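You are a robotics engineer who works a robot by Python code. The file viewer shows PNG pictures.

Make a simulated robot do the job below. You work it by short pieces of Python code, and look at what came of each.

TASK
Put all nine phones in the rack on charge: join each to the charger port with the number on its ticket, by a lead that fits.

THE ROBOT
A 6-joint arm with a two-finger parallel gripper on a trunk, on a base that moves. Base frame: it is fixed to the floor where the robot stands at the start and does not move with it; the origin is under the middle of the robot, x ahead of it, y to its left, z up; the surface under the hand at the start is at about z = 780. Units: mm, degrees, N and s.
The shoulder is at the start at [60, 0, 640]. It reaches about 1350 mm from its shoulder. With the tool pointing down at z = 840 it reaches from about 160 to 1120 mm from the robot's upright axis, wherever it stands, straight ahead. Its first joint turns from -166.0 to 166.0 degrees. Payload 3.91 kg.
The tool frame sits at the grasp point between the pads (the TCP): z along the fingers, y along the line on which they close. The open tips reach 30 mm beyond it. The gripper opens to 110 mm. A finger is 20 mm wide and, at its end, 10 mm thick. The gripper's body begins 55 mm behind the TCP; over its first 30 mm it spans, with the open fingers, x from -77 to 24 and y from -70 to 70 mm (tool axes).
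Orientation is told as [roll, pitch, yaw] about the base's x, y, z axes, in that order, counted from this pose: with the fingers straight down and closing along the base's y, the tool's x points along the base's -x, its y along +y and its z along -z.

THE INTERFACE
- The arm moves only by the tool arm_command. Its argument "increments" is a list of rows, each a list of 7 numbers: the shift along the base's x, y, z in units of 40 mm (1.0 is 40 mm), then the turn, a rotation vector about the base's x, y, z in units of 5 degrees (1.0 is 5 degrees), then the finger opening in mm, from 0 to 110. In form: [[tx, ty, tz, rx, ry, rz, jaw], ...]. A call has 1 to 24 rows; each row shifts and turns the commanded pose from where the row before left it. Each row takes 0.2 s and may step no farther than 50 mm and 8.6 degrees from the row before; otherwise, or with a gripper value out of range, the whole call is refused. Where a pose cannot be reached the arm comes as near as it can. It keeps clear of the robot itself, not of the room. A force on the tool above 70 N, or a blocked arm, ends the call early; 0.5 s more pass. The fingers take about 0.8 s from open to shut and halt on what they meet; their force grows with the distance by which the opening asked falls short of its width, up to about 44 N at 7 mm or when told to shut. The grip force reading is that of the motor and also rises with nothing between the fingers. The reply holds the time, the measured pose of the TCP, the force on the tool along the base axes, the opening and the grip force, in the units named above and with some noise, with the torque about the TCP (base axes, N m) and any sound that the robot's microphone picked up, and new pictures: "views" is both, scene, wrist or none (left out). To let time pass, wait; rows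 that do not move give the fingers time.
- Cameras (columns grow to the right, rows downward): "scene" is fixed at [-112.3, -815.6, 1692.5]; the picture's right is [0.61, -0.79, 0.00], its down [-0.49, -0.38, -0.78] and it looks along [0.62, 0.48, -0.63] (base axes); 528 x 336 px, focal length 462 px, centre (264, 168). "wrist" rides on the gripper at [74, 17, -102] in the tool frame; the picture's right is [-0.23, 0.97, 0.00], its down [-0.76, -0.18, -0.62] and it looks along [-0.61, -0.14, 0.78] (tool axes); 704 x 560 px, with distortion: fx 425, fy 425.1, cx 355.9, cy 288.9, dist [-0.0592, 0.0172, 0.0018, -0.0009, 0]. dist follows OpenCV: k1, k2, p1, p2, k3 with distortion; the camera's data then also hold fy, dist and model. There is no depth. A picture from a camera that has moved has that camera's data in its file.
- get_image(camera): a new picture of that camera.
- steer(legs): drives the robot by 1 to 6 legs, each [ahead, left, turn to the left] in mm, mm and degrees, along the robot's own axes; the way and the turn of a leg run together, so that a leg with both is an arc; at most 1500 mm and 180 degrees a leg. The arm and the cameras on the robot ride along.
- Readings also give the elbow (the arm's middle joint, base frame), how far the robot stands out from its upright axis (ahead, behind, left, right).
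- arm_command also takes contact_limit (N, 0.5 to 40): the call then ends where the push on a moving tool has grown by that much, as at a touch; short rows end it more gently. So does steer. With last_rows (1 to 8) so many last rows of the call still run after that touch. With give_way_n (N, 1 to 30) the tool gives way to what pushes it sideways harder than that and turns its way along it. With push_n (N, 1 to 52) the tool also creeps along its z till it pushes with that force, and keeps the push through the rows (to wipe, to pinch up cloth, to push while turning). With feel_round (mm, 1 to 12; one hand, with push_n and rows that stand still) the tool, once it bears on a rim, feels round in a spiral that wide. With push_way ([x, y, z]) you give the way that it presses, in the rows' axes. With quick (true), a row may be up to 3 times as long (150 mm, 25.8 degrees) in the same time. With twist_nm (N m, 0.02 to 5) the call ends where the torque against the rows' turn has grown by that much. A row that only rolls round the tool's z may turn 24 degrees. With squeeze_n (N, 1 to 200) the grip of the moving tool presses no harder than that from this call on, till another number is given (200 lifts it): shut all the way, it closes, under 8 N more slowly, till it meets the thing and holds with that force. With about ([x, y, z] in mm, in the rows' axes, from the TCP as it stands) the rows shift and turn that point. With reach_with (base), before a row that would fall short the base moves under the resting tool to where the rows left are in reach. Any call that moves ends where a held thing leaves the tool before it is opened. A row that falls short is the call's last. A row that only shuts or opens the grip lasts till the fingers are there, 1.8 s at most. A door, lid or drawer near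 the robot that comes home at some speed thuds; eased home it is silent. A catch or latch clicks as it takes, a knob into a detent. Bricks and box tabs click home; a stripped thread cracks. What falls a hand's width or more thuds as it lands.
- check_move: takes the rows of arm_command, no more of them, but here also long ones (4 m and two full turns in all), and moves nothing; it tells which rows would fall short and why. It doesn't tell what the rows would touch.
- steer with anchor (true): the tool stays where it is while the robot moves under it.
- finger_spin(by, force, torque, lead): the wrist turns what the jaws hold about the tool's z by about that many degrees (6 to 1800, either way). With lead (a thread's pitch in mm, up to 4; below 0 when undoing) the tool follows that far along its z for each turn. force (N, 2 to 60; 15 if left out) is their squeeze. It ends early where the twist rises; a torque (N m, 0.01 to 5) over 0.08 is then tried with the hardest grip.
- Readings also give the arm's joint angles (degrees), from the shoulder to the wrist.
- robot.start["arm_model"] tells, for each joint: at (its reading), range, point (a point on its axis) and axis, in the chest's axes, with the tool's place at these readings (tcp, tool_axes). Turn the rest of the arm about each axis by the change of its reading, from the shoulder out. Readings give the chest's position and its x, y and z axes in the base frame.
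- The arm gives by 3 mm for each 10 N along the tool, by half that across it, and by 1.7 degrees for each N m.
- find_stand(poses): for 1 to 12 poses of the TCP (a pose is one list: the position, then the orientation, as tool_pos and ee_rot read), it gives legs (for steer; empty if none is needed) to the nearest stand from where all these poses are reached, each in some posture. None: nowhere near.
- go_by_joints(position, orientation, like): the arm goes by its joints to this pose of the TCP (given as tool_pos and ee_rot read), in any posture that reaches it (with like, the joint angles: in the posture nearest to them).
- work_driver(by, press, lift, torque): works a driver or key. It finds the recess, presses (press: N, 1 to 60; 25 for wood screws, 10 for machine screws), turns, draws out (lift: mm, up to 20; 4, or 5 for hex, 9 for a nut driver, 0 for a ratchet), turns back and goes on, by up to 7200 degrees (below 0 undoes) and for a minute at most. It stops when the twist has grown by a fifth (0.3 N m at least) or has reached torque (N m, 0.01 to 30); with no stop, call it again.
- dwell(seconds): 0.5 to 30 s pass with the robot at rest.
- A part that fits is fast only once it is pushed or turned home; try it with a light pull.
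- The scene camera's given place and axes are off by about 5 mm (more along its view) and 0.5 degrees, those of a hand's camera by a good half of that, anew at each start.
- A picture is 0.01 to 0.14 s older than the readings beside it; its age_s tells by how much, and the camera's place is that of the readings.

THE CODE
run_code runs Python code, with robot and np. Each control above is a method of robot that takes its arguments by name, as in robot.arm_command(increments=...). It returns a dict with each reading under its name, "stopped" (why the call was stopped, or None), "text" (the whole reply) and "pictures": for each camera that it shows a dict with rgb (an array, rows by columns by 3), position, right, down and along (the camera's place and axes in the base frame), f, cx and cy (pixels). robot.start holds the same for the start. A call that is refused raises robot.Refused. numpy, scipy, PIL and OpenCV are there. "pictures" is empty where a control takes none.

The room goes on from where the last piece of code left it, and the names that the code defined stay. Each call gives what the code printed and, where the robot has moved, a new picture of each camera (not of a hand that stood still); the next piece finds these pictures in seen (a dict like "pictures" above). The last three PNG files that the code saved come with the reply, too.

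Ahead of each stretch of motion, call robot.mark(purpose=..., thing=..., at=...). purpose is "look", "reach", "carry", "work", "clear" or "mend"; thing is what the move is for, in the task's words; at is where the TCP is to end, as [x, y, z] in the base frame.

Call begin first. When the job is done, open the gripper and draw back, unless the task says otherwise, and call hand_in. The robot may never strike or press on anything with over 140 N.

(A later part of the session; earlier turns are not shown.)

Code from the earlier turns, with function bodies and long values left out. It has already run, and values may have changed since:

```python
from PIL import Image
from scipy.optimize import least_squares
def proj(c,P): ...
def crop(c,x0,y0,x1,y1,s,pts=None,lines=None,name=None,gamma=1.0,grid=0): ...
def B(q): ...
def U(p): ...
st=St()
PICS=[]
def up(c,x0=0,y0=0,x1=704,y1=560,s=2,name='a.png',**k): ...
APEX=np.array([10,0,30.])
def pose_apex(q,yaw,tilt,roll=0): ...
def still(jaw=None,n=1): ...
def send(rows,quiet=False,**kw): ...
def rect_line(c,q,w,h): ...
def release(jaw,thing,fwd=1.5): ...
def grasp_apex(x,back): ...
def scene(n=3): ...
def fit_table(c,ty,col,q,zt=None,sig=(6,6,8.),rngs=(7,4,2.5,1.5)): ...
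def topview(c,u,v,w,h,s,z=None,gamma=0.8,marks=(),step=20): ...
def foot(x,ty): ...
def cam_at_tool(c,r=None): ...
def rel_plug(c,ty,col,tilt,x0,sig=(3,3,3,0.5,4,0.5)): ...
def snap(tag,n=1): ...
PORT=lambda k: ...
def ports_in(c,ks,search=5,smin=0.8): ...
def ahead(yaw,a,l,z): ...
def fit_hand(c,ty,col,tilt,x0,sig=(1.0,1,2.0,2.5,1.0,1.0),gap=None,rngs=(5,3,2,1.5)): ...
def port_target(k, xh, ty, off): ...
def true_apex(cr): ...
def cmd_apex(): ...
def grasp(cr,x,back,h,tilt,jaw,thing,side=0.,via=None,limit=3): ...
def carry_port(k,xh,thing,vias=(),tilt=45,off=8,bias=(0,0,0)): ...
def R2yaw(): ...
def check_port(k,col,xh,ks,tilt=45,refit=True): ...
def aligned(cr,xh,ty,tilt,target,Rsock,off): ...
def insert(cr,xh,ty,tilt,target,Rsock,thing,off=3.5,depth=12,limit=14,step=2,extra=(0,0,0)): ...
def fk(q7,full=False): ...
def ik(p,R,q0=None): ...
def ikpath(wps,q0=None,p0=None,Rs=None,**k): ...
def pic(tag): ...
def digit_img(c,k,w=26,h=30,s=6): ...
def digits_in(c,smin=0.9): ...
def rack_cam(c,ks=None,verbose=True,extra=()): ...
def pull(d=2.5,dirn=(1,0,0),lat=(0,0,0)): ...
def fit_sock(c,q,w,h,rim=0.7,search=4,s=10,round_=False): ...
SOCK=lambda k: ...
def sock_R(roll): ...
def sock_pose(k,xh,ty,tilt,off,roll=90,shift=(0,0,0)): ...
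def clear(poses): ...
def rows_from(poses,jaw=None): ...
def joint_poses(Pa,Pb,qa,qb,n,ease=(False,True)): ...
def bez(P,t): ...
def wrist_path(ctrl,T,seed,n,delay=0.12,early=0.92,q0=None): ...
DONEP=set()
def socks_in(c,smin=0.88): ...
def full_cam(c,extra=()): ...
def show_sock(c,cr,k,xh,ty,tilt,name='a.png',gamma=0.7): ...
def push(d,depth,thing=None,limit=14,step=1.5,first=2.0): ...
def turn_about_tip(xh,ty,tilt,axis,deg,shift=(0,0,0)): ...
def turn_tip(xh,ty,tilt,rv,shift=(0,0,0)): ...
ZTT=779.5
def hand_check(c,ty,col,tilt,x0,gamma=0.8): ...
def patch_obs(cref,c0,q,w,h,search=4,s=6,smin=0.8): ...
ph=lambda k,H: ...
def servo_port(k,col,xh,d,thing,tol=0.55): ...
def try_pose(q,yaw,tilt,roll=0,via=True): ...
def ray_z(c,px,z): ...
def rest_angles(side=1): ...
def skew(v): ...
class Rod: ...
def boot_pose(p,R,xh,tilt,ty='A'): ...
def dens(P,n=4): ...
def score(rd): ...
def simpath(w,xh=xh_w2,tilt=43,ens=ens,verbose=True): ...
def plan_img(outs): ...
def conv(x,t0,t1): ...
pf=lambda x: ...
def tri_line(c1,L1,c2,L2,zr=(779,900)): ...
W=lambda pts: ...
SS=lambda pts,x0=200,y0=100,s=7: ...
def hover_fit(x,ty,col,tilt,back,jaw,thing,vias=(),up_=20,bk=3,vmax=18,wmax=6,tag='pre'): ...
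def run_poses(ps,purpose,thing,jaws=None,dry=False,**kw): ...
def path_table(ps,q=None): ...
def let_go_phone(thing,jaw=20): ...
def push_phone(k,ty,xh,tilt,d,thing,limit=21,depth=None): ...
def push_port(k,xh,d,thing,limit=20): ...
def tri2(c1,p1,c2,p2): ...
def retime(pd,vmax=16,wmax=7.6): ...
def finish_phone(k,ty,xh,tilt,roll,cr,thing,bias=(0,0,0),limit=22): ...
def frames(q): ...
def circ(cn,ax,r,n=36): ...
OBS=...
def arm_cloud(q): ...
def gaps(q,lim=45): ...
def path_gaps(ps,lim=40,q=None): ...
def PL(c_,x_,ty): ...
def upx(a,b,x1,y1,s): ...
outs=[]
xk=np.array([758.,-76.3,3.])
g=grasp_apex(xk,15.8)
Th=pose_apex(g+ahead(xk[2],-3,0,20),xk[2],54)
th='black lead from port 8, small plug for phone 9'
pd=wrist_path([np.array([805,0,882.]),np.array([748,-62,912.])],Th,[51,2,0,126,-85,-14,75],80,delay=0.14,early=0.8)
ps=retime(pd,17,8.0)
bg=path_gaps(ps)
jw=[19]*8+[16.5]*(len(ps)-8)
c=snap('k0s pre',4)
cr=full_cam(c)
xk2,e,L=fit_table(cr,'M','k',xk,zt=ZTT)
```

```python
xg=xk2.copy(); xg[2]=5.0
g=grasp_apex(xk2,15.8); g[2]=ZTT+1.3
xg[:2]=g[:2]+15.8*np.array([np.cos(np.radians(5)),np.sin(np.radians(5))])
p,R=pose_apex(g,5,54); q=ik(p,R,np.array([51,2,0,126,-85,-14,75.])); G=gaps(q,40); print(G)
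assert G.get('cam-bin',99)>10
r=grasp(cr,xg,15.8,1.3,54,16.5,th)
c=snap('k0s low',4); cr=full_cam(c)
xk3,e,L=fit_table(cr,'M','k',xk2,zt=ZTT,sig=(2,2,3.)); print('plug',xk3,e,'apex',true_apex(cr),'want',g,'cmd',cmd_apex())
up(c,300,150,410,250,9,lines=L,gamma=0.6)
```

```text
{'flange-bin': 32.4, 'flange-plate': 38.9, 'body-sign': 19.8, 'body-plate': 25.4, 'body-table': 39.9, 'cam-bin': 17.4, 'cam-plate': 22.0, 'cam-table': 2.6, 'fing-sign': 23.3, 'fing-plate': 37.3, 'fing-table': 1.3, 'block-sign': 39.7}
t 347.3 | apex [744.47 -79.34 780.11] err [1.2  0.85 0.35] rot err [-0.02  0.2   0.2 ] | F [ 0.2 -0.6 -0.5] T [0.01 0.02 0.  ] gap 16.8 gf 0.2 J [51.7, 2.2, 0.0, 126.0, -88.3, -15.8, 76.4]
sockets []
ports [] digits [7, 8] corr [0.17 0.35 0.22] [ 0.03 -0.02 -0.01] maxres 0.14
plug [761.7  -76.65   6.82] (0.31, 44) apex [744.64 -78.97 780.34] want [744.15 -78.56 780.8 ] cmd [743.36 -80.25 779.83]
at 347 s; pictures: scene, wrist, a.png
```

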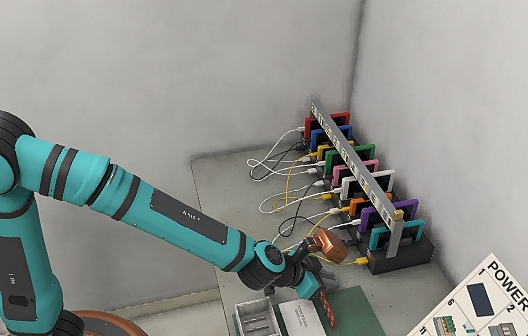

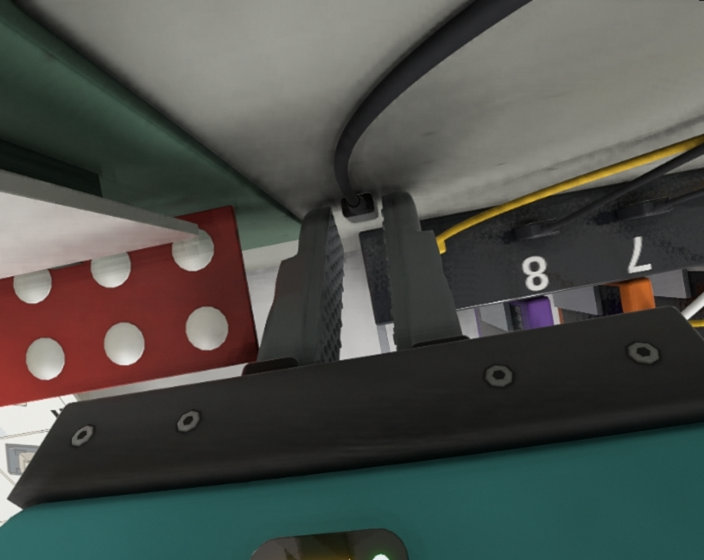

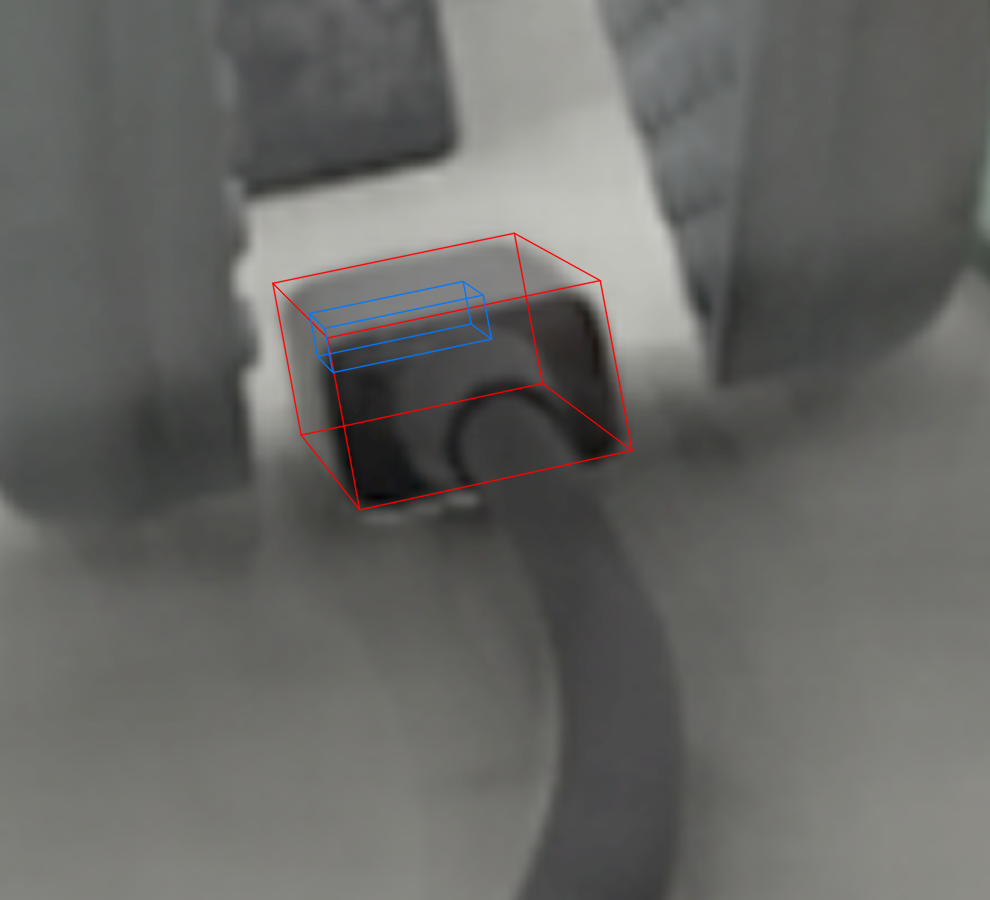

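```python
print([(i,p['tag']) for i,p in enumerate(PICS) if i<82 and i>20])
```

```text
[(21, 'w3A push3'), (22, 'reseat pre'), (23, 'reseat push'), (24, 'reseat 2'), (25, 'k2s pre'), (26, 'k2s grip'), (27, 'P2 pre'), (28, 'P2 near'), (29, 'P2 push'), (30, 'P2 rolled'), (31, 'P2 press'), (32, 'P2 yawed'), (33, 'P2 push2'), (34, 'w3s pre'), (35, 'w3s grip'), (36, 'P1 high'), (37, 'P1 near'), (38, 'P1 push'), (39, 'y2A pre'), (40, 'y2A grip'), (41, 'preins 5'), (42, 'preins 5'), (43, 'port 5 push'), (44, 'over'), (45, 'w2A pre'), (46, 'rest'), (47, 'w2A pre'), (48, 'w2A low'), (49, 'w2A grip'), (50, 'preins 4'), (51, 'preins 4'), (52, 'port 4 push'), (53, 'port 4 pulled'), (54, 'port 4 push2'), (55, 'w4s high'), (56, 'white lead from portpre'), (57, 'w4s low'), (58, 'w4s grip'), (59, 'P4 pre'), (60, 'P4 near'), (61, 'P4 push'), (62, 'P4 push2'), (63, 'y2s pre'), (64, 'y2s low'), (65, 'y2s grip'), (66, 'P3 pre'), (67, 'P3 near'), (68, 'P3 push'), (69, 'black lead for port pre'), (70, 'k1s low'), (71, 'k1s grip'), (72, 'P5 pre'), (73, 'P5 near'), (74, 'P5 push'), (75, 'w1A high'), (76, 'white lead for phonepre'), (77, 'w1A low'), (78, 'w1A grip'), (79, 'preins 6'), (80, 'port 6 push'), (81, 'black lead from phonpre')]
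at 347 s; pictures: none, as the robot has not moved
```

```python
outs=[crop(PICS[i],325,175,395,245,6,gamma=0.55,grid=10) for i in (70,len(PICS)-1,71,26)]
Image.fromarray(np.hstack(outs)).save('a.png')
for i in (70,):
    cri=rack_cam(PICS[i],ks=[]); ap=true_apex.__code__.co_varnames; print(ap)
for i in (70,len(PICS)-1):
    print(i,fit_hand(PICS[i],'M','k',54,np.array([16,0,3.05,0.9,0.1,0]),sig=(2,2,0.5,4,1,1),gap=16.5)[:2])
```

```text
ports [] digits [4, 5, 8, 9] corr [-0.17  0.81 -0.32] [0.1  0.04 0.11] maxres 0.14
('cr', 'p', 'R')
70 (array([16.65, -0.07,  2.26,  1.19,  0.2 ,  0.03]), (0.23, 45))
123 (array([15.8 ,  0.8 ,  2.76,  1.65,  1.17,  0.04]), (0.25, 47))
at 347 s; pictures: a.png
```

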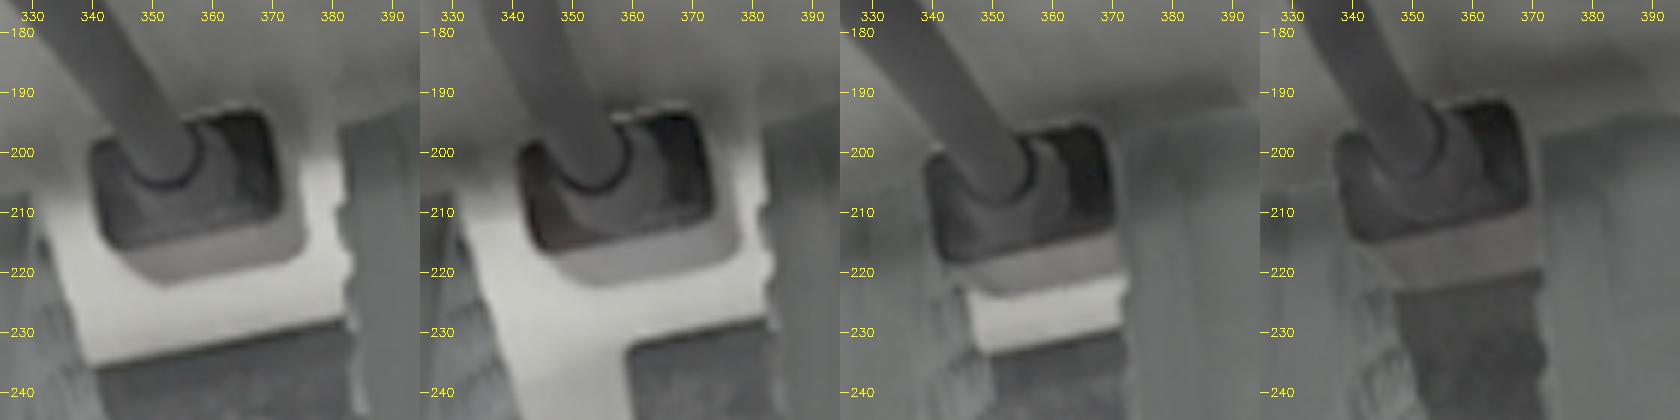

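```python
robot.mark(purpose='reach',thing=th,at=[float(a) for a in st.p])
r=send(still(0,1))
c=snap('k0s grip',4); cr=full_cam(c); print(true_apex(cr))
xr=hand_check(c,'M','k',54,np.array([16.3,-0.28,3.05,0.9,0.1,0]),gamma=0.55)
for i in (26,71,len(PICS)-1):
    print(i,fit_hand(PICS[i],'M','k',54,np.array([16,-0.28,3.05,0.9,0.1,0]),sig=(2,1,0.1,2.5,1,1))[:2])
```

```text
t 347.8 | apex [744.43 -79.67 780.11] err [1.16 0.57 0.35] rot err [-0.08  0.19  0.12] | F [-0.46 -0.72  2.8 ] T [-0.04 -0.03 -0.01] gap 9.8 gf 44.3 J [51.7, 2.2, 0.0, 126.0, -88.4, -15.7, 76.5]
    mean force: [-0.06, -0.49, 1.15]
sockets []
ports [] digits [7, 8] corr [0.11 0.47 0.18] [ 0.05 -0.02  0.01] maxres 0.14
[744.55 -79.18 780.3 ]
hand [16.3  -0.68  2.95  1.41  0.22 -0.07] (0.08, 18)
26 (array([15.11, -0.59,  3.04,  4.67,  0.17, -0.07]), (0.09, 7))
71 (array([16.3 , -0.41,  3.06,  1.01,  0.09,  0.15]), (0.09, 17))
124 (array([15.52, -0.66,  3.04,  1.3 ,  0.21, -0.04]), (0.08, 18))
at 348 s; pictures: scene, wrist, a.png
```

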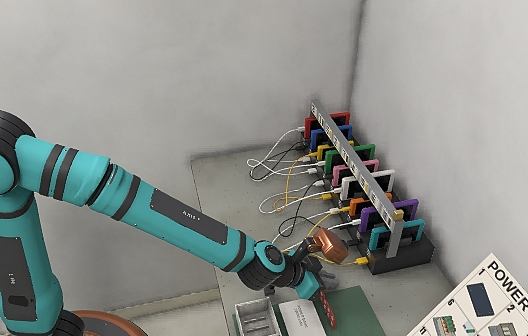

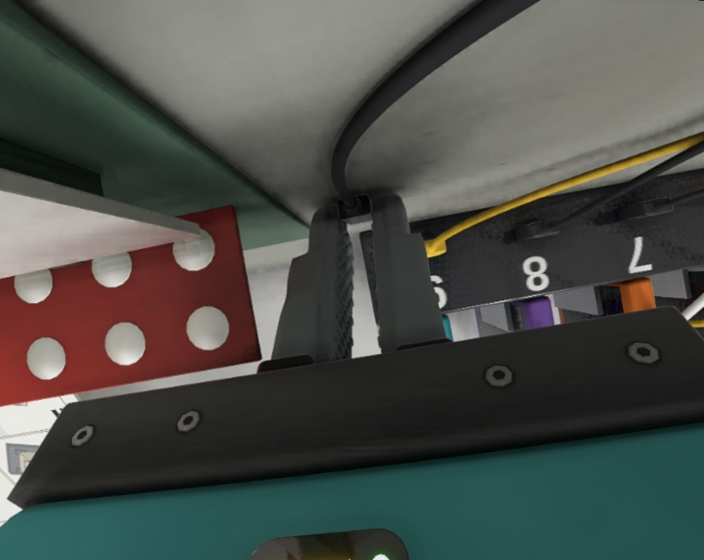

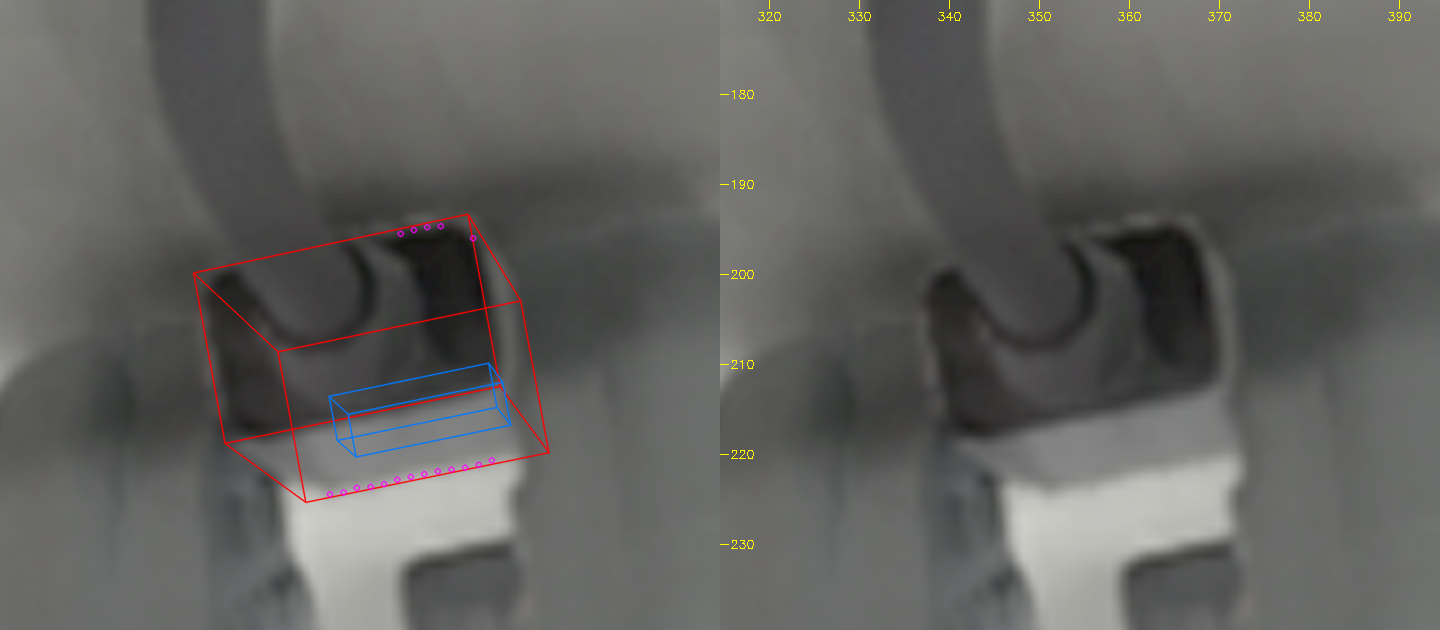

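```python
xh=np.array([15.8,-0.48,3.0,1.0,0.1,0])
for roll in (90,89):
  for off in (11,5.5,-5.5,-10):
    T=sock_pose(9,xh,'M',54,off,roll=roll); q=ik(*T,np.array([58,15,0,116,-67,-66,134.])); print(roll,off,U(T[0]+T[1]@APEX),gaps(q,25))
T=sock_pose(9,xh,'M',54,11)
for ctrl in ([[742,-76,880],[800,-45,925]],[[745,-72,890],[812,-42,925]]):
    pd=wrist_path([np.array(c_,float) for c_ in ctrl],T,[58,15,0,116,-67,-66,134],80,delay=0.2,early=0.86)
    ps=retime(pd,16,8.0); print(len(ps)); path_gaps(ps)
    print(np.array([U(p+R@APEX) for p,R in ps]).round(0).tolist())
```

```text
90 11 [821.97 -41.91 870.71] {'j5-bin': 15.9, 'j5-plate': 18.4, 'flange-sign': 7.4, 'body-sign': 13.3, 'fing-base': 24.4}
90 5.5 [827.47 -41.94 870.71] {'j5-bin': 20.7, 'j5-plate': 18.4, 'flange-sign': 7.4, 'body-sign': 18.3, 'fing-base': 20.1}
90 -5.5 [838.47 -41.99 870.71] {'j5-sign': 20.8, 'j5-plate': 18.3, 'flange-sign': 7.5, 'fing-base': 14.2}
90 -10 [842.97 -42.02 870.71] {'j5-sign': 17.2, 'j5-plate': 18.3, 'flange-sign': 7.4, 'fing-base': 13.7}
89 11 [821.97 -41.9  870.66] {'j5-bin': 17.5, 'j5-plate': 20.9, 'flange-sign': 9.1, 'body-sign': 12.9, 'fing-base': 24.5}
89 5.5 [827.47 -41.93 870.66] {'j5-bin': 22.0, 'j5-plate': 20.9, 'flange-sign': 9.2, 'body-sign': 18.0, 'fing-base': 20.3}
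89 -5.5 [838.47 -41.98 870.66] {'j5-sign': 22.4, 'j5-plate': 20.9, 'flange-sign': 9.4, 'fing-base': 14.4}
89 -10 [842.97 -42.01 870.66] {'j5-sign': 18.4, 'j5-plate': 20.9, 'flange-sign': 9.5, 'fing-base': 13.9}
from [ 51.7    2.43 125.98 -87.14 -15.68  75.28] to [ 58.14  14.66 117.14 -67.15 -66.43 133.45]
19
{'flange-bin': (33.8, 0), 'body-sign': (10.0, 16), 'body-plate': (28.9, 0), 'cam-bin': (15.9, 0), 'cam-plate': (20.9, 0), 'fing-sign': (25.4, 0), 'j5-bin': (15.9, 18), 'flange-sign': (7.4, 18), 'j5-plate': (18.4, 18), 'fing-base': (24.4, 18), 'j5-sign': (34.8, 18), 'j5-table': (32.9, 18), 'fore-bin': (39.4, 18), 'flange-plate': (36.9, 18), 'body-table': (39.3, 18)}
[[743.0, -80.0, 785.0], [744.0, -79.0, 795.0], [745.0, -78.0, 809.0], [747.0, -76.0, 825.0], [751.0, -74.0, 841.0], [755.0, -71.0, 853.0], [760.0, -68.0, 863.0], [765.0, -66.0, 872.0], [769.0, -63.0, 878.0], [774.0, -61.0, 883.0], [779.0, -58.0, 888.0], [784.0, -56.0, 891.0], [789.0, -53.0, 893.0], [795.0, -51.0, 894.0], [801.0, -48.0, 893.0], [807.0, -46.0, 891.0], [815.0, -44.0, 884.0], [820.0, -42.0, 875.0], [822.0, -42.0, 871.0]]
from [ 51.7    2.43 125.98 -87.14 -15.68  75.28] to [ 58.14  14.66 117.14 -67.15 -66.43 133.45]
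20
{'flange-bin': (33.8, 0), 'body-sign': (12.2, 17), 'body-plate': (28.7, 0), 'cam-bin': (16.0, 0), 'cam-plate': (20.9, 0), 'fing-sign': (25.2, 0), 'j5-bin': (15.9, 19), 'flange-sign': (7.4, 19), 'j5-plate': (18.4, 19), 'fing-base': (24.4, 19), 'j5-sign': (34.8, 19), 'j5-table': (32.9, 19), 'fore-bin': (39.4, 19), 'flange-plate': (36.9, 19), 'body-table': (39.3, 19)}
[[743.0, -80.0, 784.0], [744.0, -79.0, 795.0], [745.0, -77.0, 808.0], [748.0, -75.0, 823.0], [752.0, -73.0, 838.0], [756.0, -70.0, 852.0], [761.0, -67.0, 862.0], [766.0, -65.0, 871.0], [771.0, -62.0, 878.0], [776.0, -60.0, 884.0], [781.0, -57.0, 888.0], [786.0, -55.0, 892.0], [791.0, -53.0, 894.0], [796.0, -51.0, 896.0], [801.0, -49.0, 896.0], [806.0, -47.0, 895.0], [812.0, -45.0, 892.0], [817.0, -43.0, 884.0], [821.0, -42.0, 875.0], [822.0, -42.0, 871.0]]
at 348 s; pictures: none, as the robot has not moved
```

```python
c1=PICS[-3]; c2=PICS[-1]; print(c1['tag'],c2['tag'])
Image.fromarray(np.hstack([crop(c1,215,260,255,300,12,grid=10),crop(c2,240,340,280,380,12,grid=10)])).save('a.png')
cr1=rack_cam(c1,ks=[]); cr2=rack_cam(c2,ks=[])
def tri2(obs,q0):
    s=least_squares(lambda q:np.concatenate([proj(cc_,B(q))[0]-np.array(px) for cc_,px in obs]),q0); return s.x,s.fun
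print(tri2([(cr1,(234,279.5)),(cr2,(260,359.5))],[701,-110,823.]))
print(tri2([(cr1,(209,134)),(cr2,(233,206))],[701,-110,783.]))
```

```text
k0s pre k0s grip
ports [] digits [7, 8] corr [0.36 0.41 0.28] [ 0.02 -0.03 -0.04] maxres 0.22
ports [] digits [7, 8] corr [0.11 0.47 0.18] [ 0.05 -0.02  0.01] maxres 0.14
(array([ 705.06, -109.7 ,  822.38]), array([-0.1 ,  0.05,  0.09, -0.05]))
(array([ 705.43, -109.17,  782.79]), array([-0.31,  0.18,  0.29, -0.17]))
at 348 s; pictures: a.png
```

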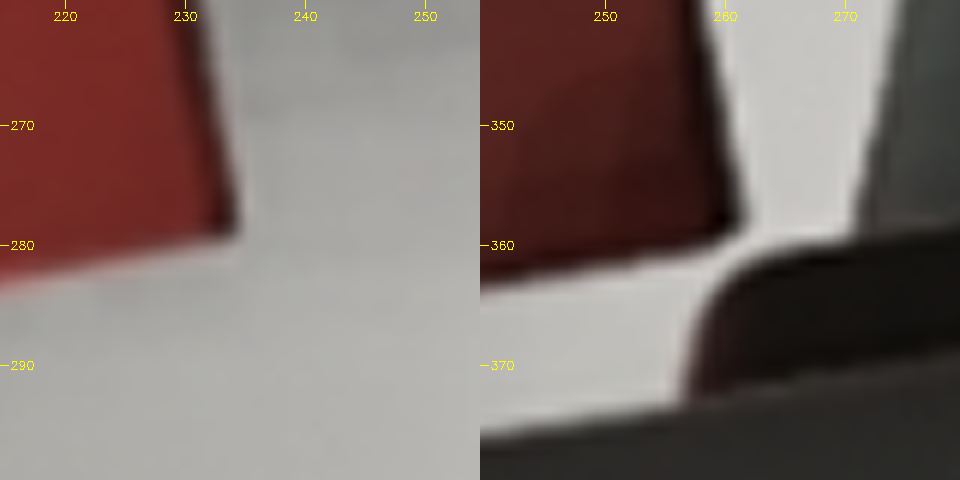

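```python
OBS['sign']=([701,-207,779],[708.5,-109,823])
T=sock_pose(9,xh,'M',54,10,roll=89)
pd=wrist_path([np.array([746,-70,890.]),np.array([818,-41,925.])],T,[58,15,0,116,-67,-66,134],80,delay=0.2,early=0.88)
ps=retime(pd,16,8.0); bg=path_gaps(ps); print(np.array([U(p+R@APEX) for p,R in ps]).round(0)[-6:].tolist())
assert min(v[0] for v in bg.values())>8
r=run_poses(ps,'carry',th)
c=snap('P9 stand',4); cr=full_cam(c); show_sock(c,cr,9,xh,'M',54)
```

```text
from [ 51.7    2.43 125.98 -87.14 -15.68  75.28] to [ 58.1   14.58 116.92 -67.69 -65.85 133.13]
{'flange-bin': (34.0, 0), 'body-sign': (9.1, 17), 'body-plate': (28.9, 0), 'cam-bin': (16.1, 0), 'cam-plate': (21.0, 0), 'fing-sign': (27.1, 0), 'j5-bin': (18.3, 18), 'flange-sign': (9.6, 18), 'j5-plate': (20.9, 18), 'fing-base': (23.7, 18), 'j5-sign': (37.5, 18), 'j5-table': (35.4, 18), 'flange-plate': (39.0, 18), 'body-table': (40.0, 18)}
[[804.0, -48.0, 896.0], [809.0, -46.0, 895.0], [814.0, -44.0, 891.0], [819.0, -43.0, 885.0], [822.0, -42.0, 875.0], [823.0, -42.0, 871.0]]
max step 15.8 7.9 19
max u, max v, min z: {'body': (775, -25, 820), 'brown': (836, -35, 837), 'cam': (688, -29, 785), 'block': (785, -60, 856), 'fing': (835, -40, 785), 'wrist': (728, -36, 823)}
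t 352.1 | apex [824.28 -41.31 869.2 ] err [ 1.31  0.59 -1.55] rot err [ 0.06 -0.18 -0.  ] | F [ 0.08 -0.44  0.3 ] T [0.03 0.03 0.02] gap 9.8 gf 44.3 J [58.1, 14.3, 0.0, 117.2, -67.5, -66.1, 132.8]
sockets []
ports [] digits [8, 9] corr [0.24 0.42 1.02] [ 0.03 -0.05  0.02] maxres 0.07
to go [ 8.45 -1.08  0.33] axis [ 1. -0.  0.]
at 352 s; pictures: scene, wrist, a.png
```

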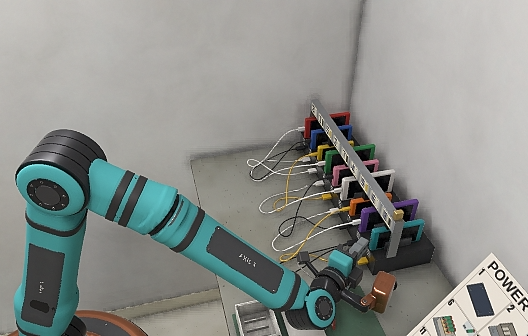

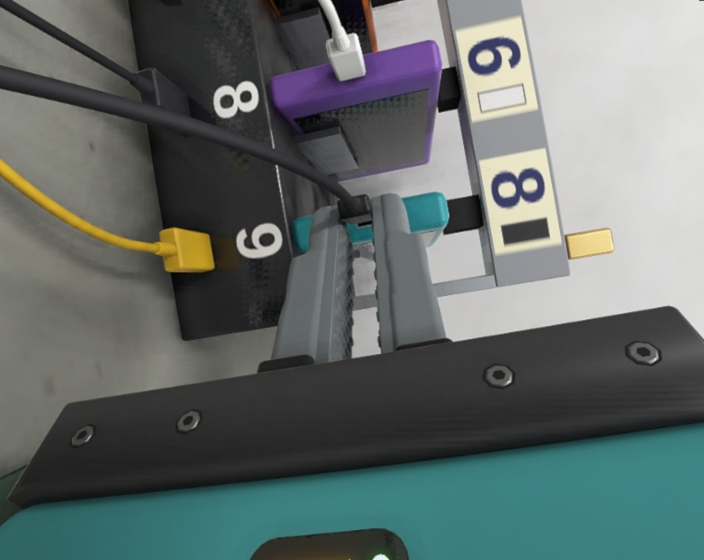

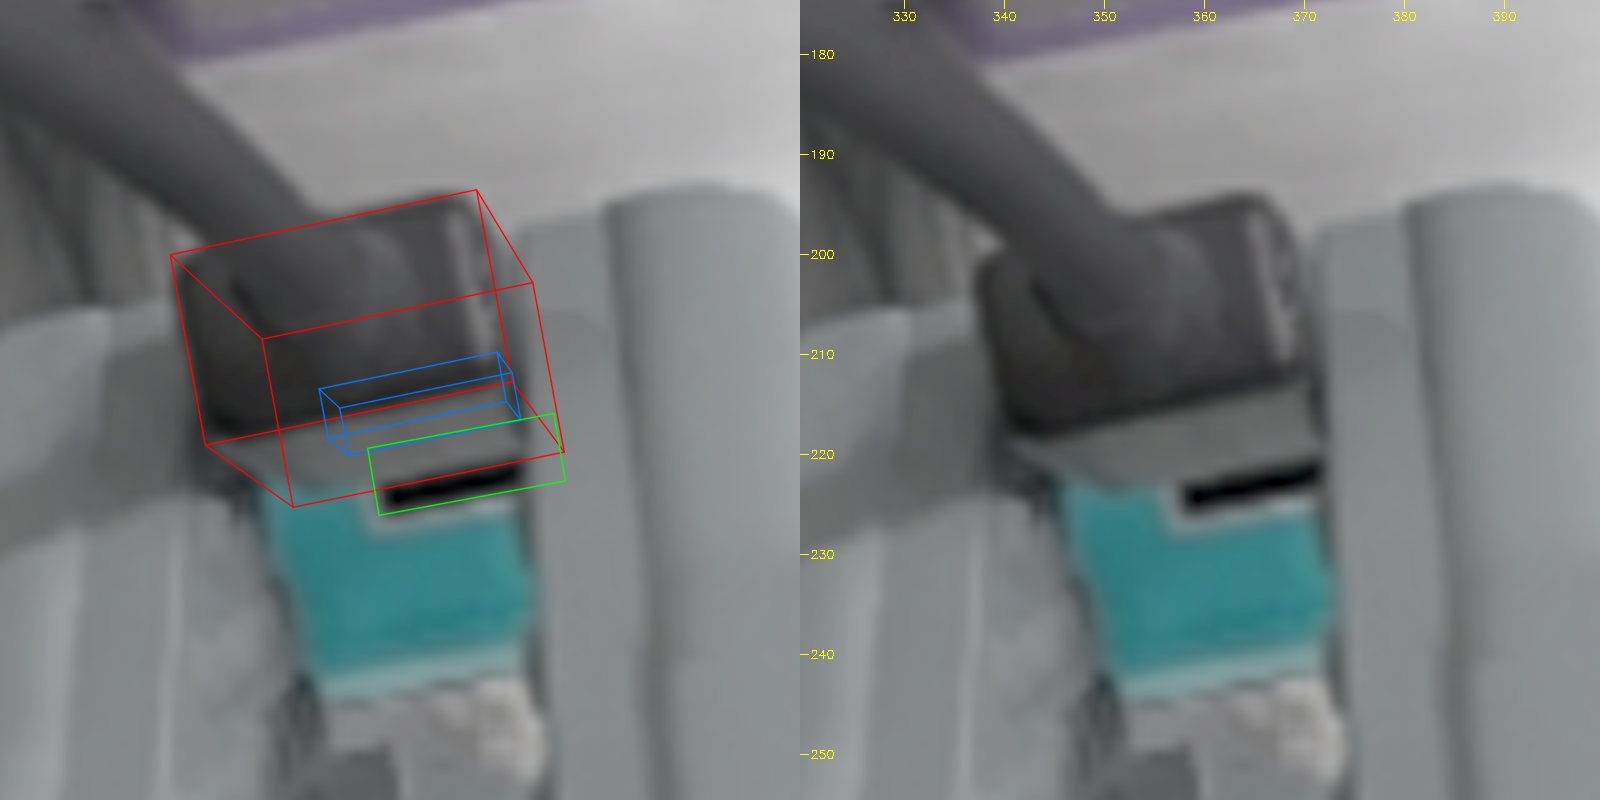

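```python
ok,c,cr=finish_phone(9,'M',xh,54,89,cr,th,bias=(0,0.1,0)); print(ok)
```

```text
t 352.9 | apex [826.76 -41.44 870.78] err [ 0.84  1.41 -0.27] rot err [-0.02 -0.24 -0.  ] | F [ 1.04 -0.21 -0.3 ] T [0.02 0.   0.03] gap 9.8 gf 43.7 J [58.1, 14.5, 0.0, 116.9, -67.5, -66.0, 132.9]
sockets []
ports [] digits [8, 9] corr [ 0.2   0.24 -0.28] [ 0.01  0.   -0.02] maxres 0.07
to go [ 5.99 -0.74  0.06] axis [ 1.   -0.01  0.  ]
t 356.5 | apex [839.97 -42.32 870.64] err [ 0.01  1.05 -0.33] rot err [-0.12  0.06  0.59] | F [-4.38 -0.19  0.1 ] T [-0.03 -0.01  0.09] gap 9.8 gf 43.9 J [57.9, 15.6, 0.0, 115.1, -68.3, -66.0, 133.8]
    heard: snap | stopped in row 14: the force on the tool changed by as much as was asked; the commanded pose now lies on the row's line, as far along as the tool got
moved [13.21 -0.88 -0.14]
sockets []
ports [] digits [8, 9] corr [-0.1   0.07  0.7 ] [ 0.04 -0.01  0.02] maxres 0.06
True to go [-6.93  0.05 -0.69]
t 357.4 | apex [839.45 -43.18 870.8 ] err [ 2.07  0.05 -0.2 ] rot err [ 0.06 -0.18 -0.3 ] | F [ 4.77 -1.65  0.4 ] T [-0.01 -0.04 -0.16] gap 9.8 gf 44.2 J [57.7, 15.2, 0.0, 115.6, -67.2, -65.2, 133.3]
    mean force: [2.49, -4.23, 0.66]
pull moved [-0.53 -0.87  0.16]
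held True
True
at 357 s; pictures: scene, wrist, a.png
```

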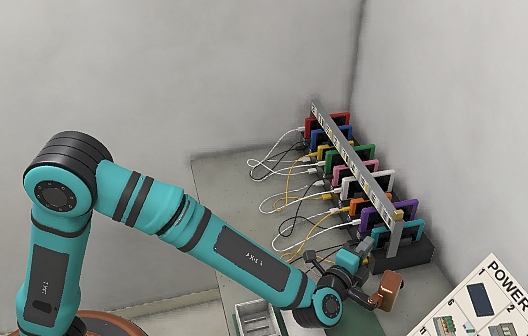

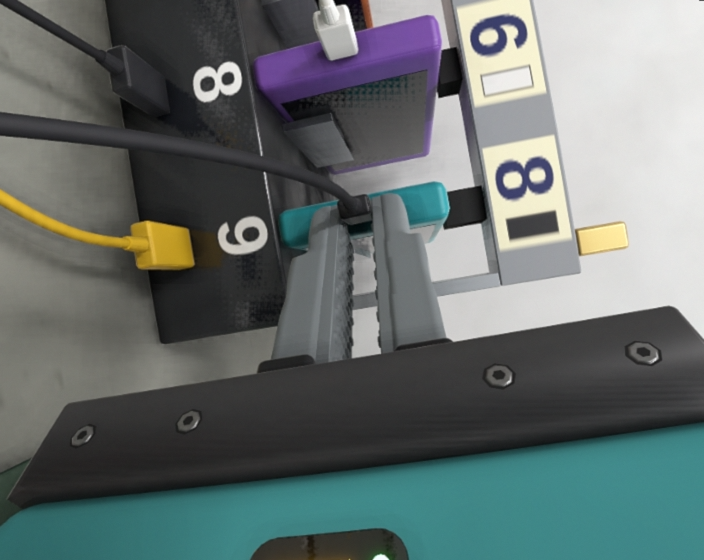

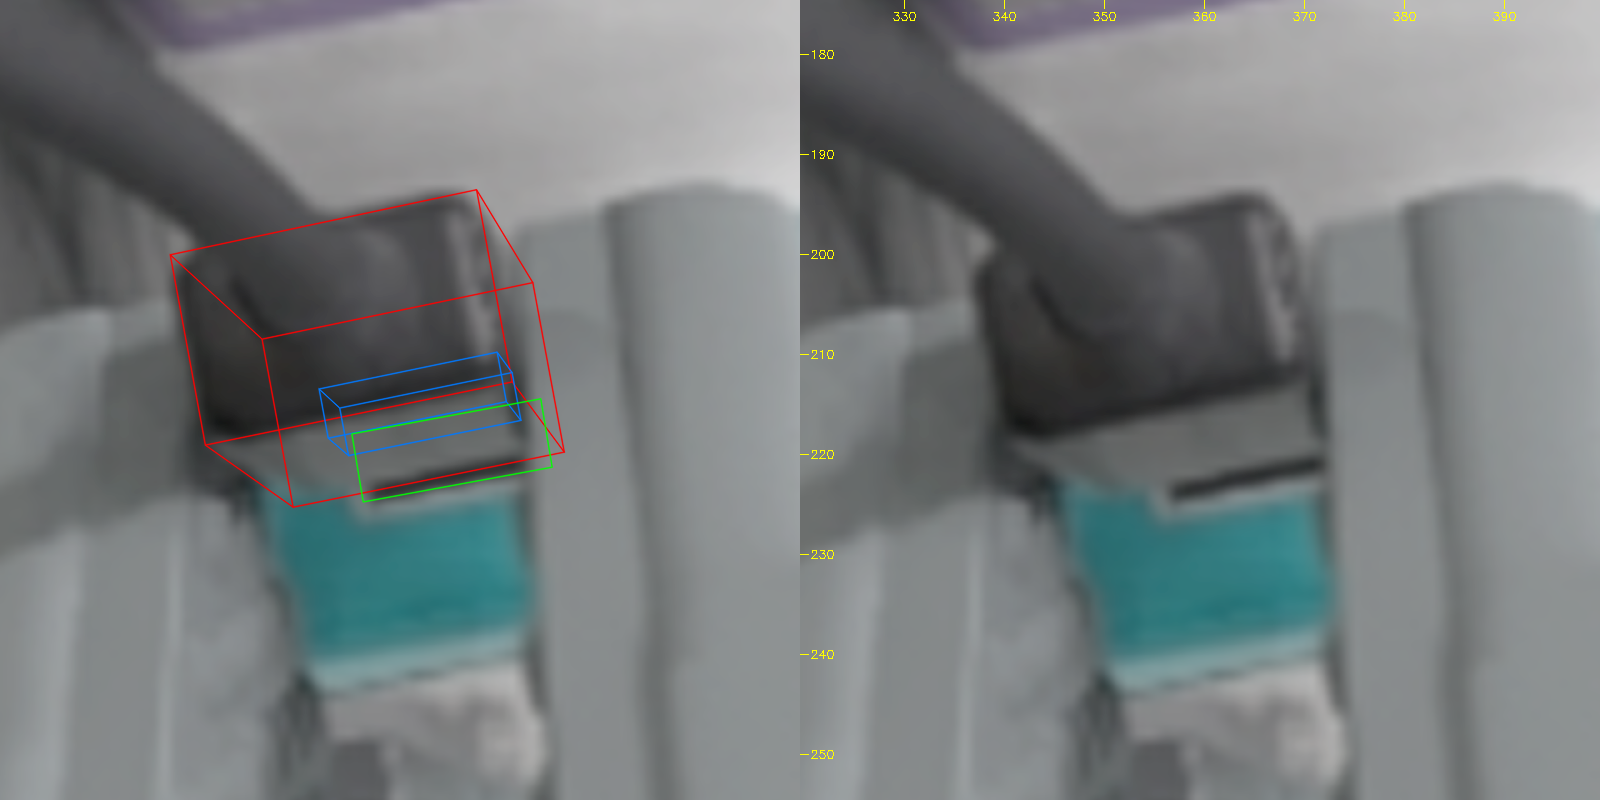

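```python
DONEP.add(9)
def cam_for(p,R):
    cc_=dict(c); Rt=np.array([[-0.23,0.97,0],[-0.76,-0.18,-0.62],[-0.61,-0.14,0.78]])
    cc_['position']=p+R@np.array([74,17,-102.]); cc_['right'],cc_['down'],cc_['along']=(R@Rt.T).T; return cc_
for ap,yaw,tilt,roll in [((640,90,990),20,50,10),((630,120,985),12,50,10),((650,60,1000),25,48,12),((620,140,990),8,50,10)]:
    p,R=pose_apex(np.array(ap,float),yaw,tilt,roll); q=ik(p,R,np.array([45,0,0,120,-85,-20,85.])); cc_=cam_for(p,R)
    print(ap,q.round(0),'cam',U(cc_['position']).round(0))
    print('  ',[proj(cc_,B(x_))[0].round(0).tolist() for x_ in (SOCK(1),SOCK(5),SOCK(9),PORT(1),PORT(5),PORT(9))])
```

```text
(640, 90, 990) [  41.  -15.    0.  118. -139.  -39.  136.] cam [ 503.   51. 1028.]
   [[593.0, 75.0], [380.0, 123.0], [98.0, 200.0], [565.0, 12.0], [353.0, 55.0], [73.0, 119.0]]
(630, 120, 985) [  34.  -17.    0.  120. -153.  -30.  158.] cam [ 489.  101. 1023.]
   [[621.0, 56.0], [384.0, 126.0], [117.0, 216.0], [590.0, -11.0], [356.0, 56.0], [94.0, 141.0]]
(650, 60, 1000) [  47.  -12.    0.  114. -135.  -49.  129.] cam [ 519.    8. 1043.]
   [[576.0, 85.0], [385.0, 123.0], [102.0, 191.0], [547.0, 29.0], [356.0, 58.0], [76.0, 111.0]]
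(620, 140, 990) [  30.  -18.    0.  120. -165.  -28.  174.] cam [ 478.  131. 1028.]
   [[623.0, 45.0], [377.0, 125.0], [124.0, 218.0], [592.0, -25.0], [351.0, 56.0], [103.0, 148.0]]
at 357 s; pictures: none, as the robot has not moved
```

```python
OBS['bar']=([884,-110,905],[902,500,965])
TF=pose_apex(np.array([650,60,995.]),25,45,12)
def plan_end():
    P0=cmd_apex(); pre=[]
    for s_ in (0.33,0.66,1.0):
        d=np.array([-9,-11,4.5])*s_; pre.append((st.p+B(P0+d)-B(P0),st.R))
    sp,sR=st.p.copy(),st.R.copy()
    try:
        st.p,st.R=pre[-1]; a=cmd_apex()
        pd=wrist_path([a+np.array([-16,-8,45.]),np.array([765,-35,985.])],TF,[47,-12,0,114,-135,-49,129],80,delay=0.15,early=0.95)
    finally: st.p,st.R=sp,sR
    return pre,pd
pre,pd=plan_end(); ps=retime(pre+pd,24,6.0); print(len(ps)); path_gaps(pre); path_gaps(ps)
print(np.array([U(p+R@APEX) for p,R in ps]).round(0).tolist())
```

```text
from [ 58.95  15.06 115.62 -68.7  -66.14 134.23] to [  46.33  -10.82  112.56 -137.95  -50.72  131.53]
20
{'j5-sign': (28.5, 0), 'j5-bin': (25.4, 2), 'j5-plate': (22.6, 0), 'j5-table': (37.1, 0), 'flange-sign': (11.5, 0), 'body-sign': (13.6, 2), 'fing-base': (17.6, 0), 'fing-bar': (39.8, 0)}
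{'j5-sign': (29.9, 0), 'j5-bin': (27.2, 1), 'j5-plate': (23.3, 0), 'j5-table': (37.8, 0), 'flange-sign': (12.1, 0), 'body-sign': (13.6, 1), 'fing-base': (18.7, 0)}
[[833.0, -48.0, 873.0], [826.0, -55.0, 882.0], [817.0, -55.0, 900.0], [810.0, -53.0, 911.0], [803.0, -50.0, 921.0], [796.0, -47.0, 929.0], [789.0, -43.0, 937.0], [782.0, -39.0, 944.0], [774.0, -34.0, 950.0], [765.0, -29.0, 957.0], [756.0, -22.0, 963.0], [746.0, -16.0, 968.0], [736.0, -8.0, 973.0], [724.0, 1.0, 978.0], [711.0, 11.0, 983.0], [697.0, 22.0, 987.0], [682.0, 34.0, 991.0], [667.0, 46.0, 993.0], [655.0, 55.0, 994.0], [650.0, 60.0, 995.0]]
at 357 s; pictures: none, as the robot has not moved
```

```python
r=let_go_phone(th,22)
pre,pd=plan_end(); ps=retime(pre+pd,24,6.0); bg=path_gaps(ps)
assert min(v[0] for v in bg.values())>8
n=len(ps); jw=np.interp(np.arange(n),[0,8,n-3],[22,22,110])
r=run_poses(ps,'clear','all nine phones on charge',jaws=jw)
c=snap('final',6)
im=Image.fromarray(c['rgb']).rotate(180).crop((0,250,704,560)).resize((2112,930),Image.LANCZOS); im.save('a.png')
```

```text
from [ 58.9   15.17 115.46 -68.68 -66.08 134.26] to [  46.33  -10.82  112.56 -137.95  -50.72  131.53]
{'j5-sign': (28.8, 0), 'j5-bin': (28.4, 1), 'j5-plate': (23.3, 0), 'j5-table': (37.8, 0), 'flange-sign': (12.1, 0), 'body-sign': (14.9, 1), 'fing-base': (18.0, 0), 'fing-bar': (39.4, 0)}
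max step 21.1 5.8 20
max u, max v, min z: {'body': (787, 75, 822), 'brown': (847, 78, 839), 'cam': (700, 23, 875), 'block': (797, 45, 859), 'fing': (846, 81, 853), 'wrist': (740, 31, 825)}
t 362.7 | apex [648.13  63.33 994.36] err [-1.82  3.46 -0.57] rot err [-0.27  0.1   0.02] | F [-0.7  0.1 -0.2] T [ 0.02 -0.03 -0.02] gap 109.9 gf 0.0 J [46.1, -11.1, 0.0, 112.7, -138.3, -50.6, 131.9]
at 363 s; pictures: scene, wrist
```

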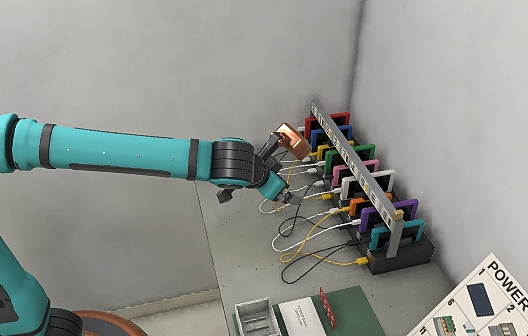

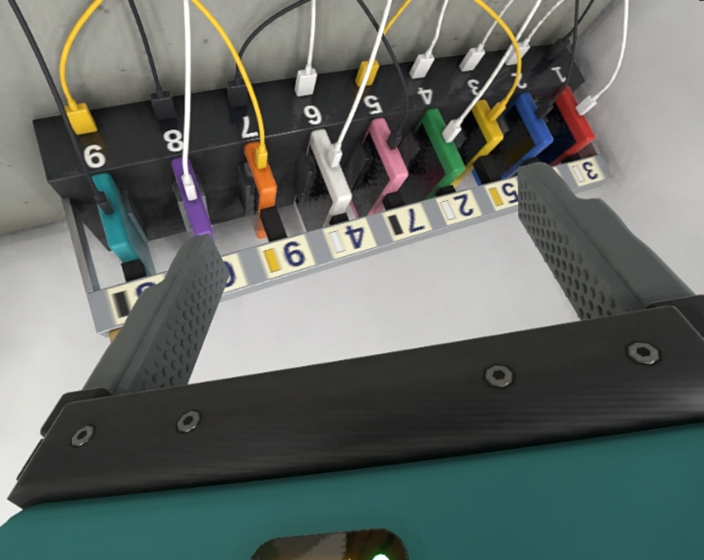

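```python
c=PICS[-1]
g=(255*(c['rgb']/255.)**0.7).astype(np.uint8)
R_=Image.fromarray(g).rotate(180)
R_.crop((50,330,380,560)).resize((1320,920),Image.LANCZOS).save('a.png')
R_.crop((360,280,690,560)).resize((1155,980),Image.LANCZOS).save('b.png')
S=np.mean([robot.get_image(camera='scene')['pictures']['scene']['rgb'].astype(float) for i in range(6)],0)
Image.fromarray((255*(S/255)**0.8).astype(np.uint8)).crop((220,90,460,336)).resize((1080,1107),Image.LANCZOS).save('c.png')
```

```text
at 363 s; pictures: a.png, b.png, c.png
```

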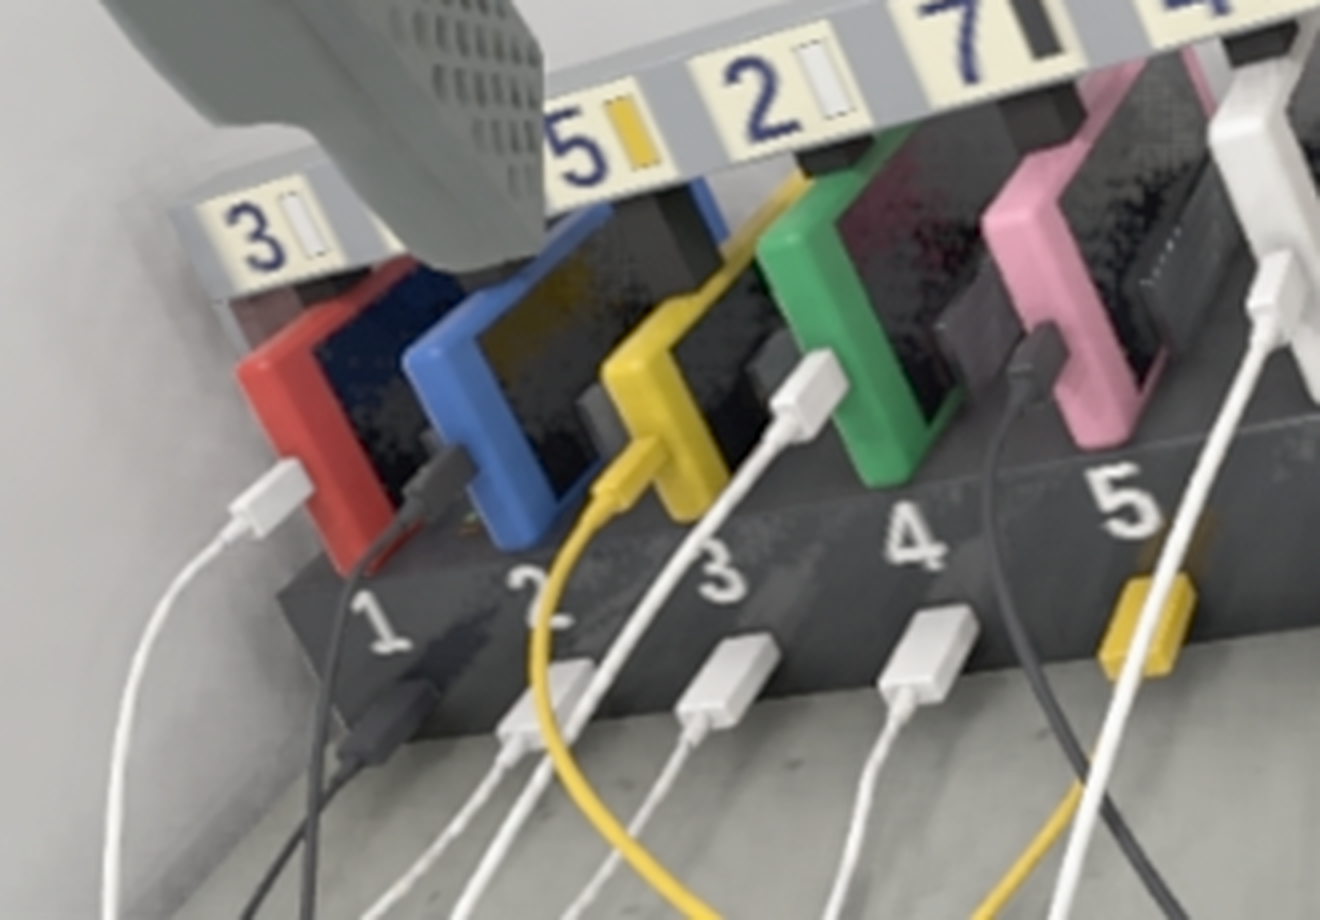

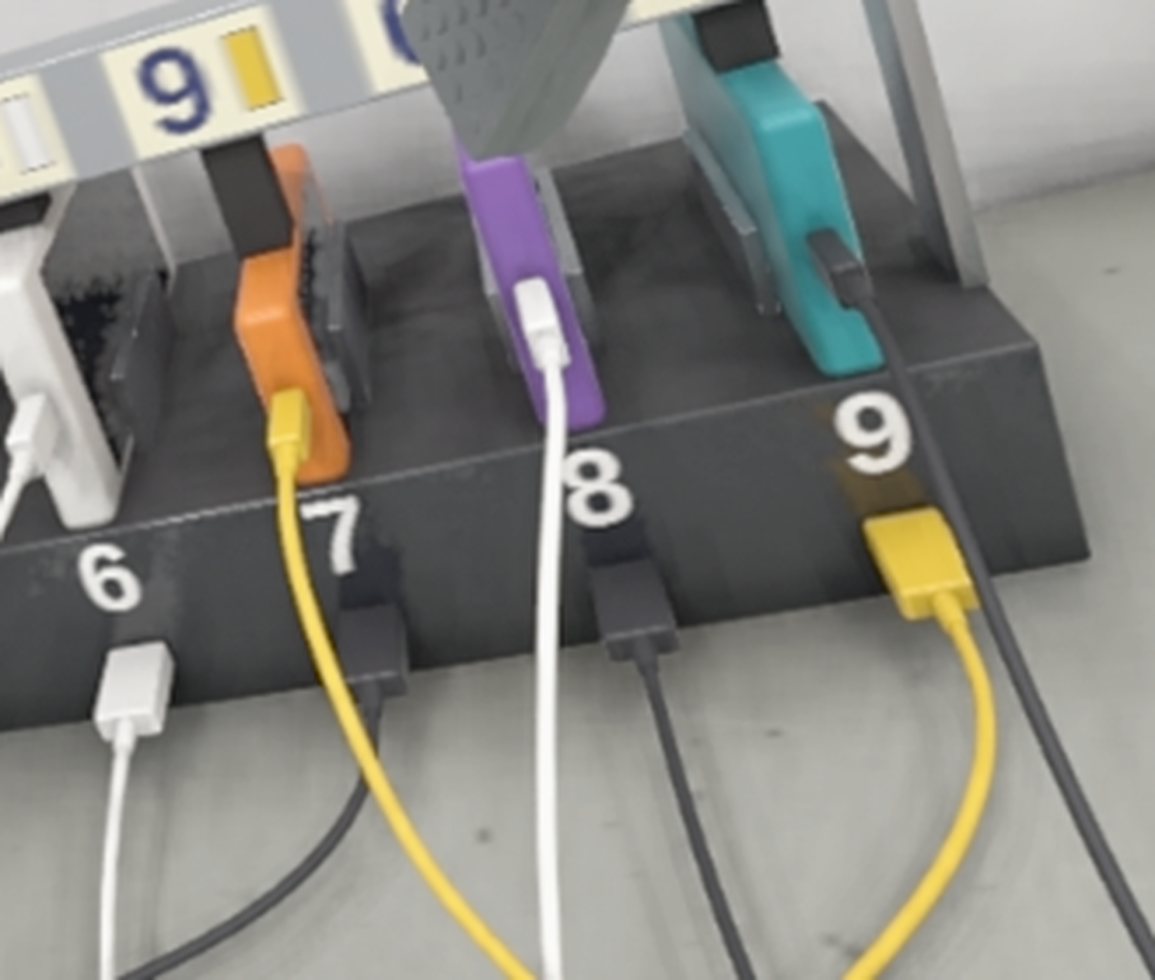

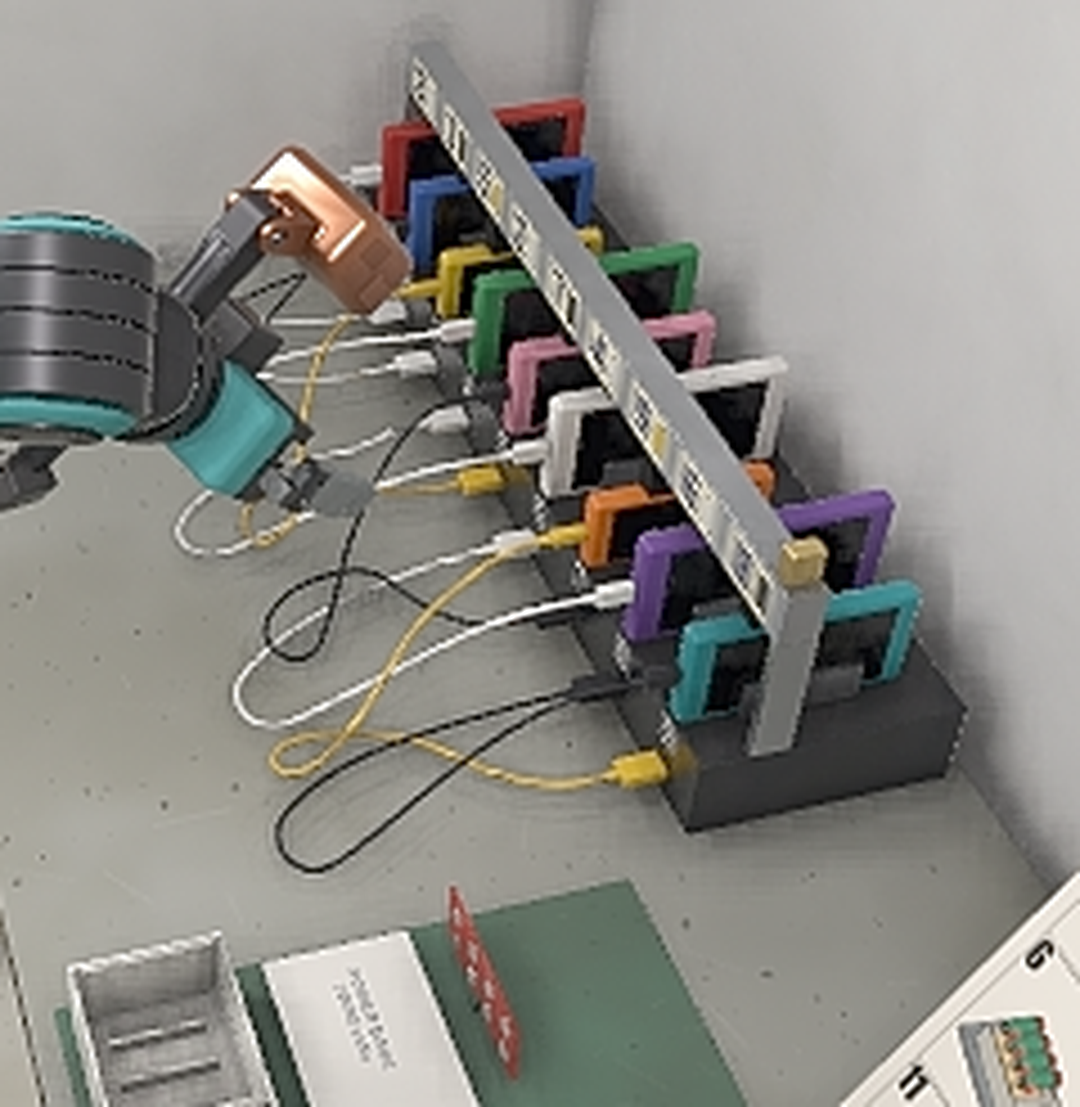

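```python
S0=robot.start['pictures']['scene']['rgb']
box=(190,90,528,336)
a=Image.fromarray(S0).crop(box).resize((845,615),Image.LANCZOS); b=Image.fromarray(S.astype(np.uint8)).crop(box).resize((845,615),Image.LANCZOS)
Image.fromarray(np.hstack([np.array(a),np.array(b)])).save('a.png')
```

```text
at 363 s; pictures: a.png
```

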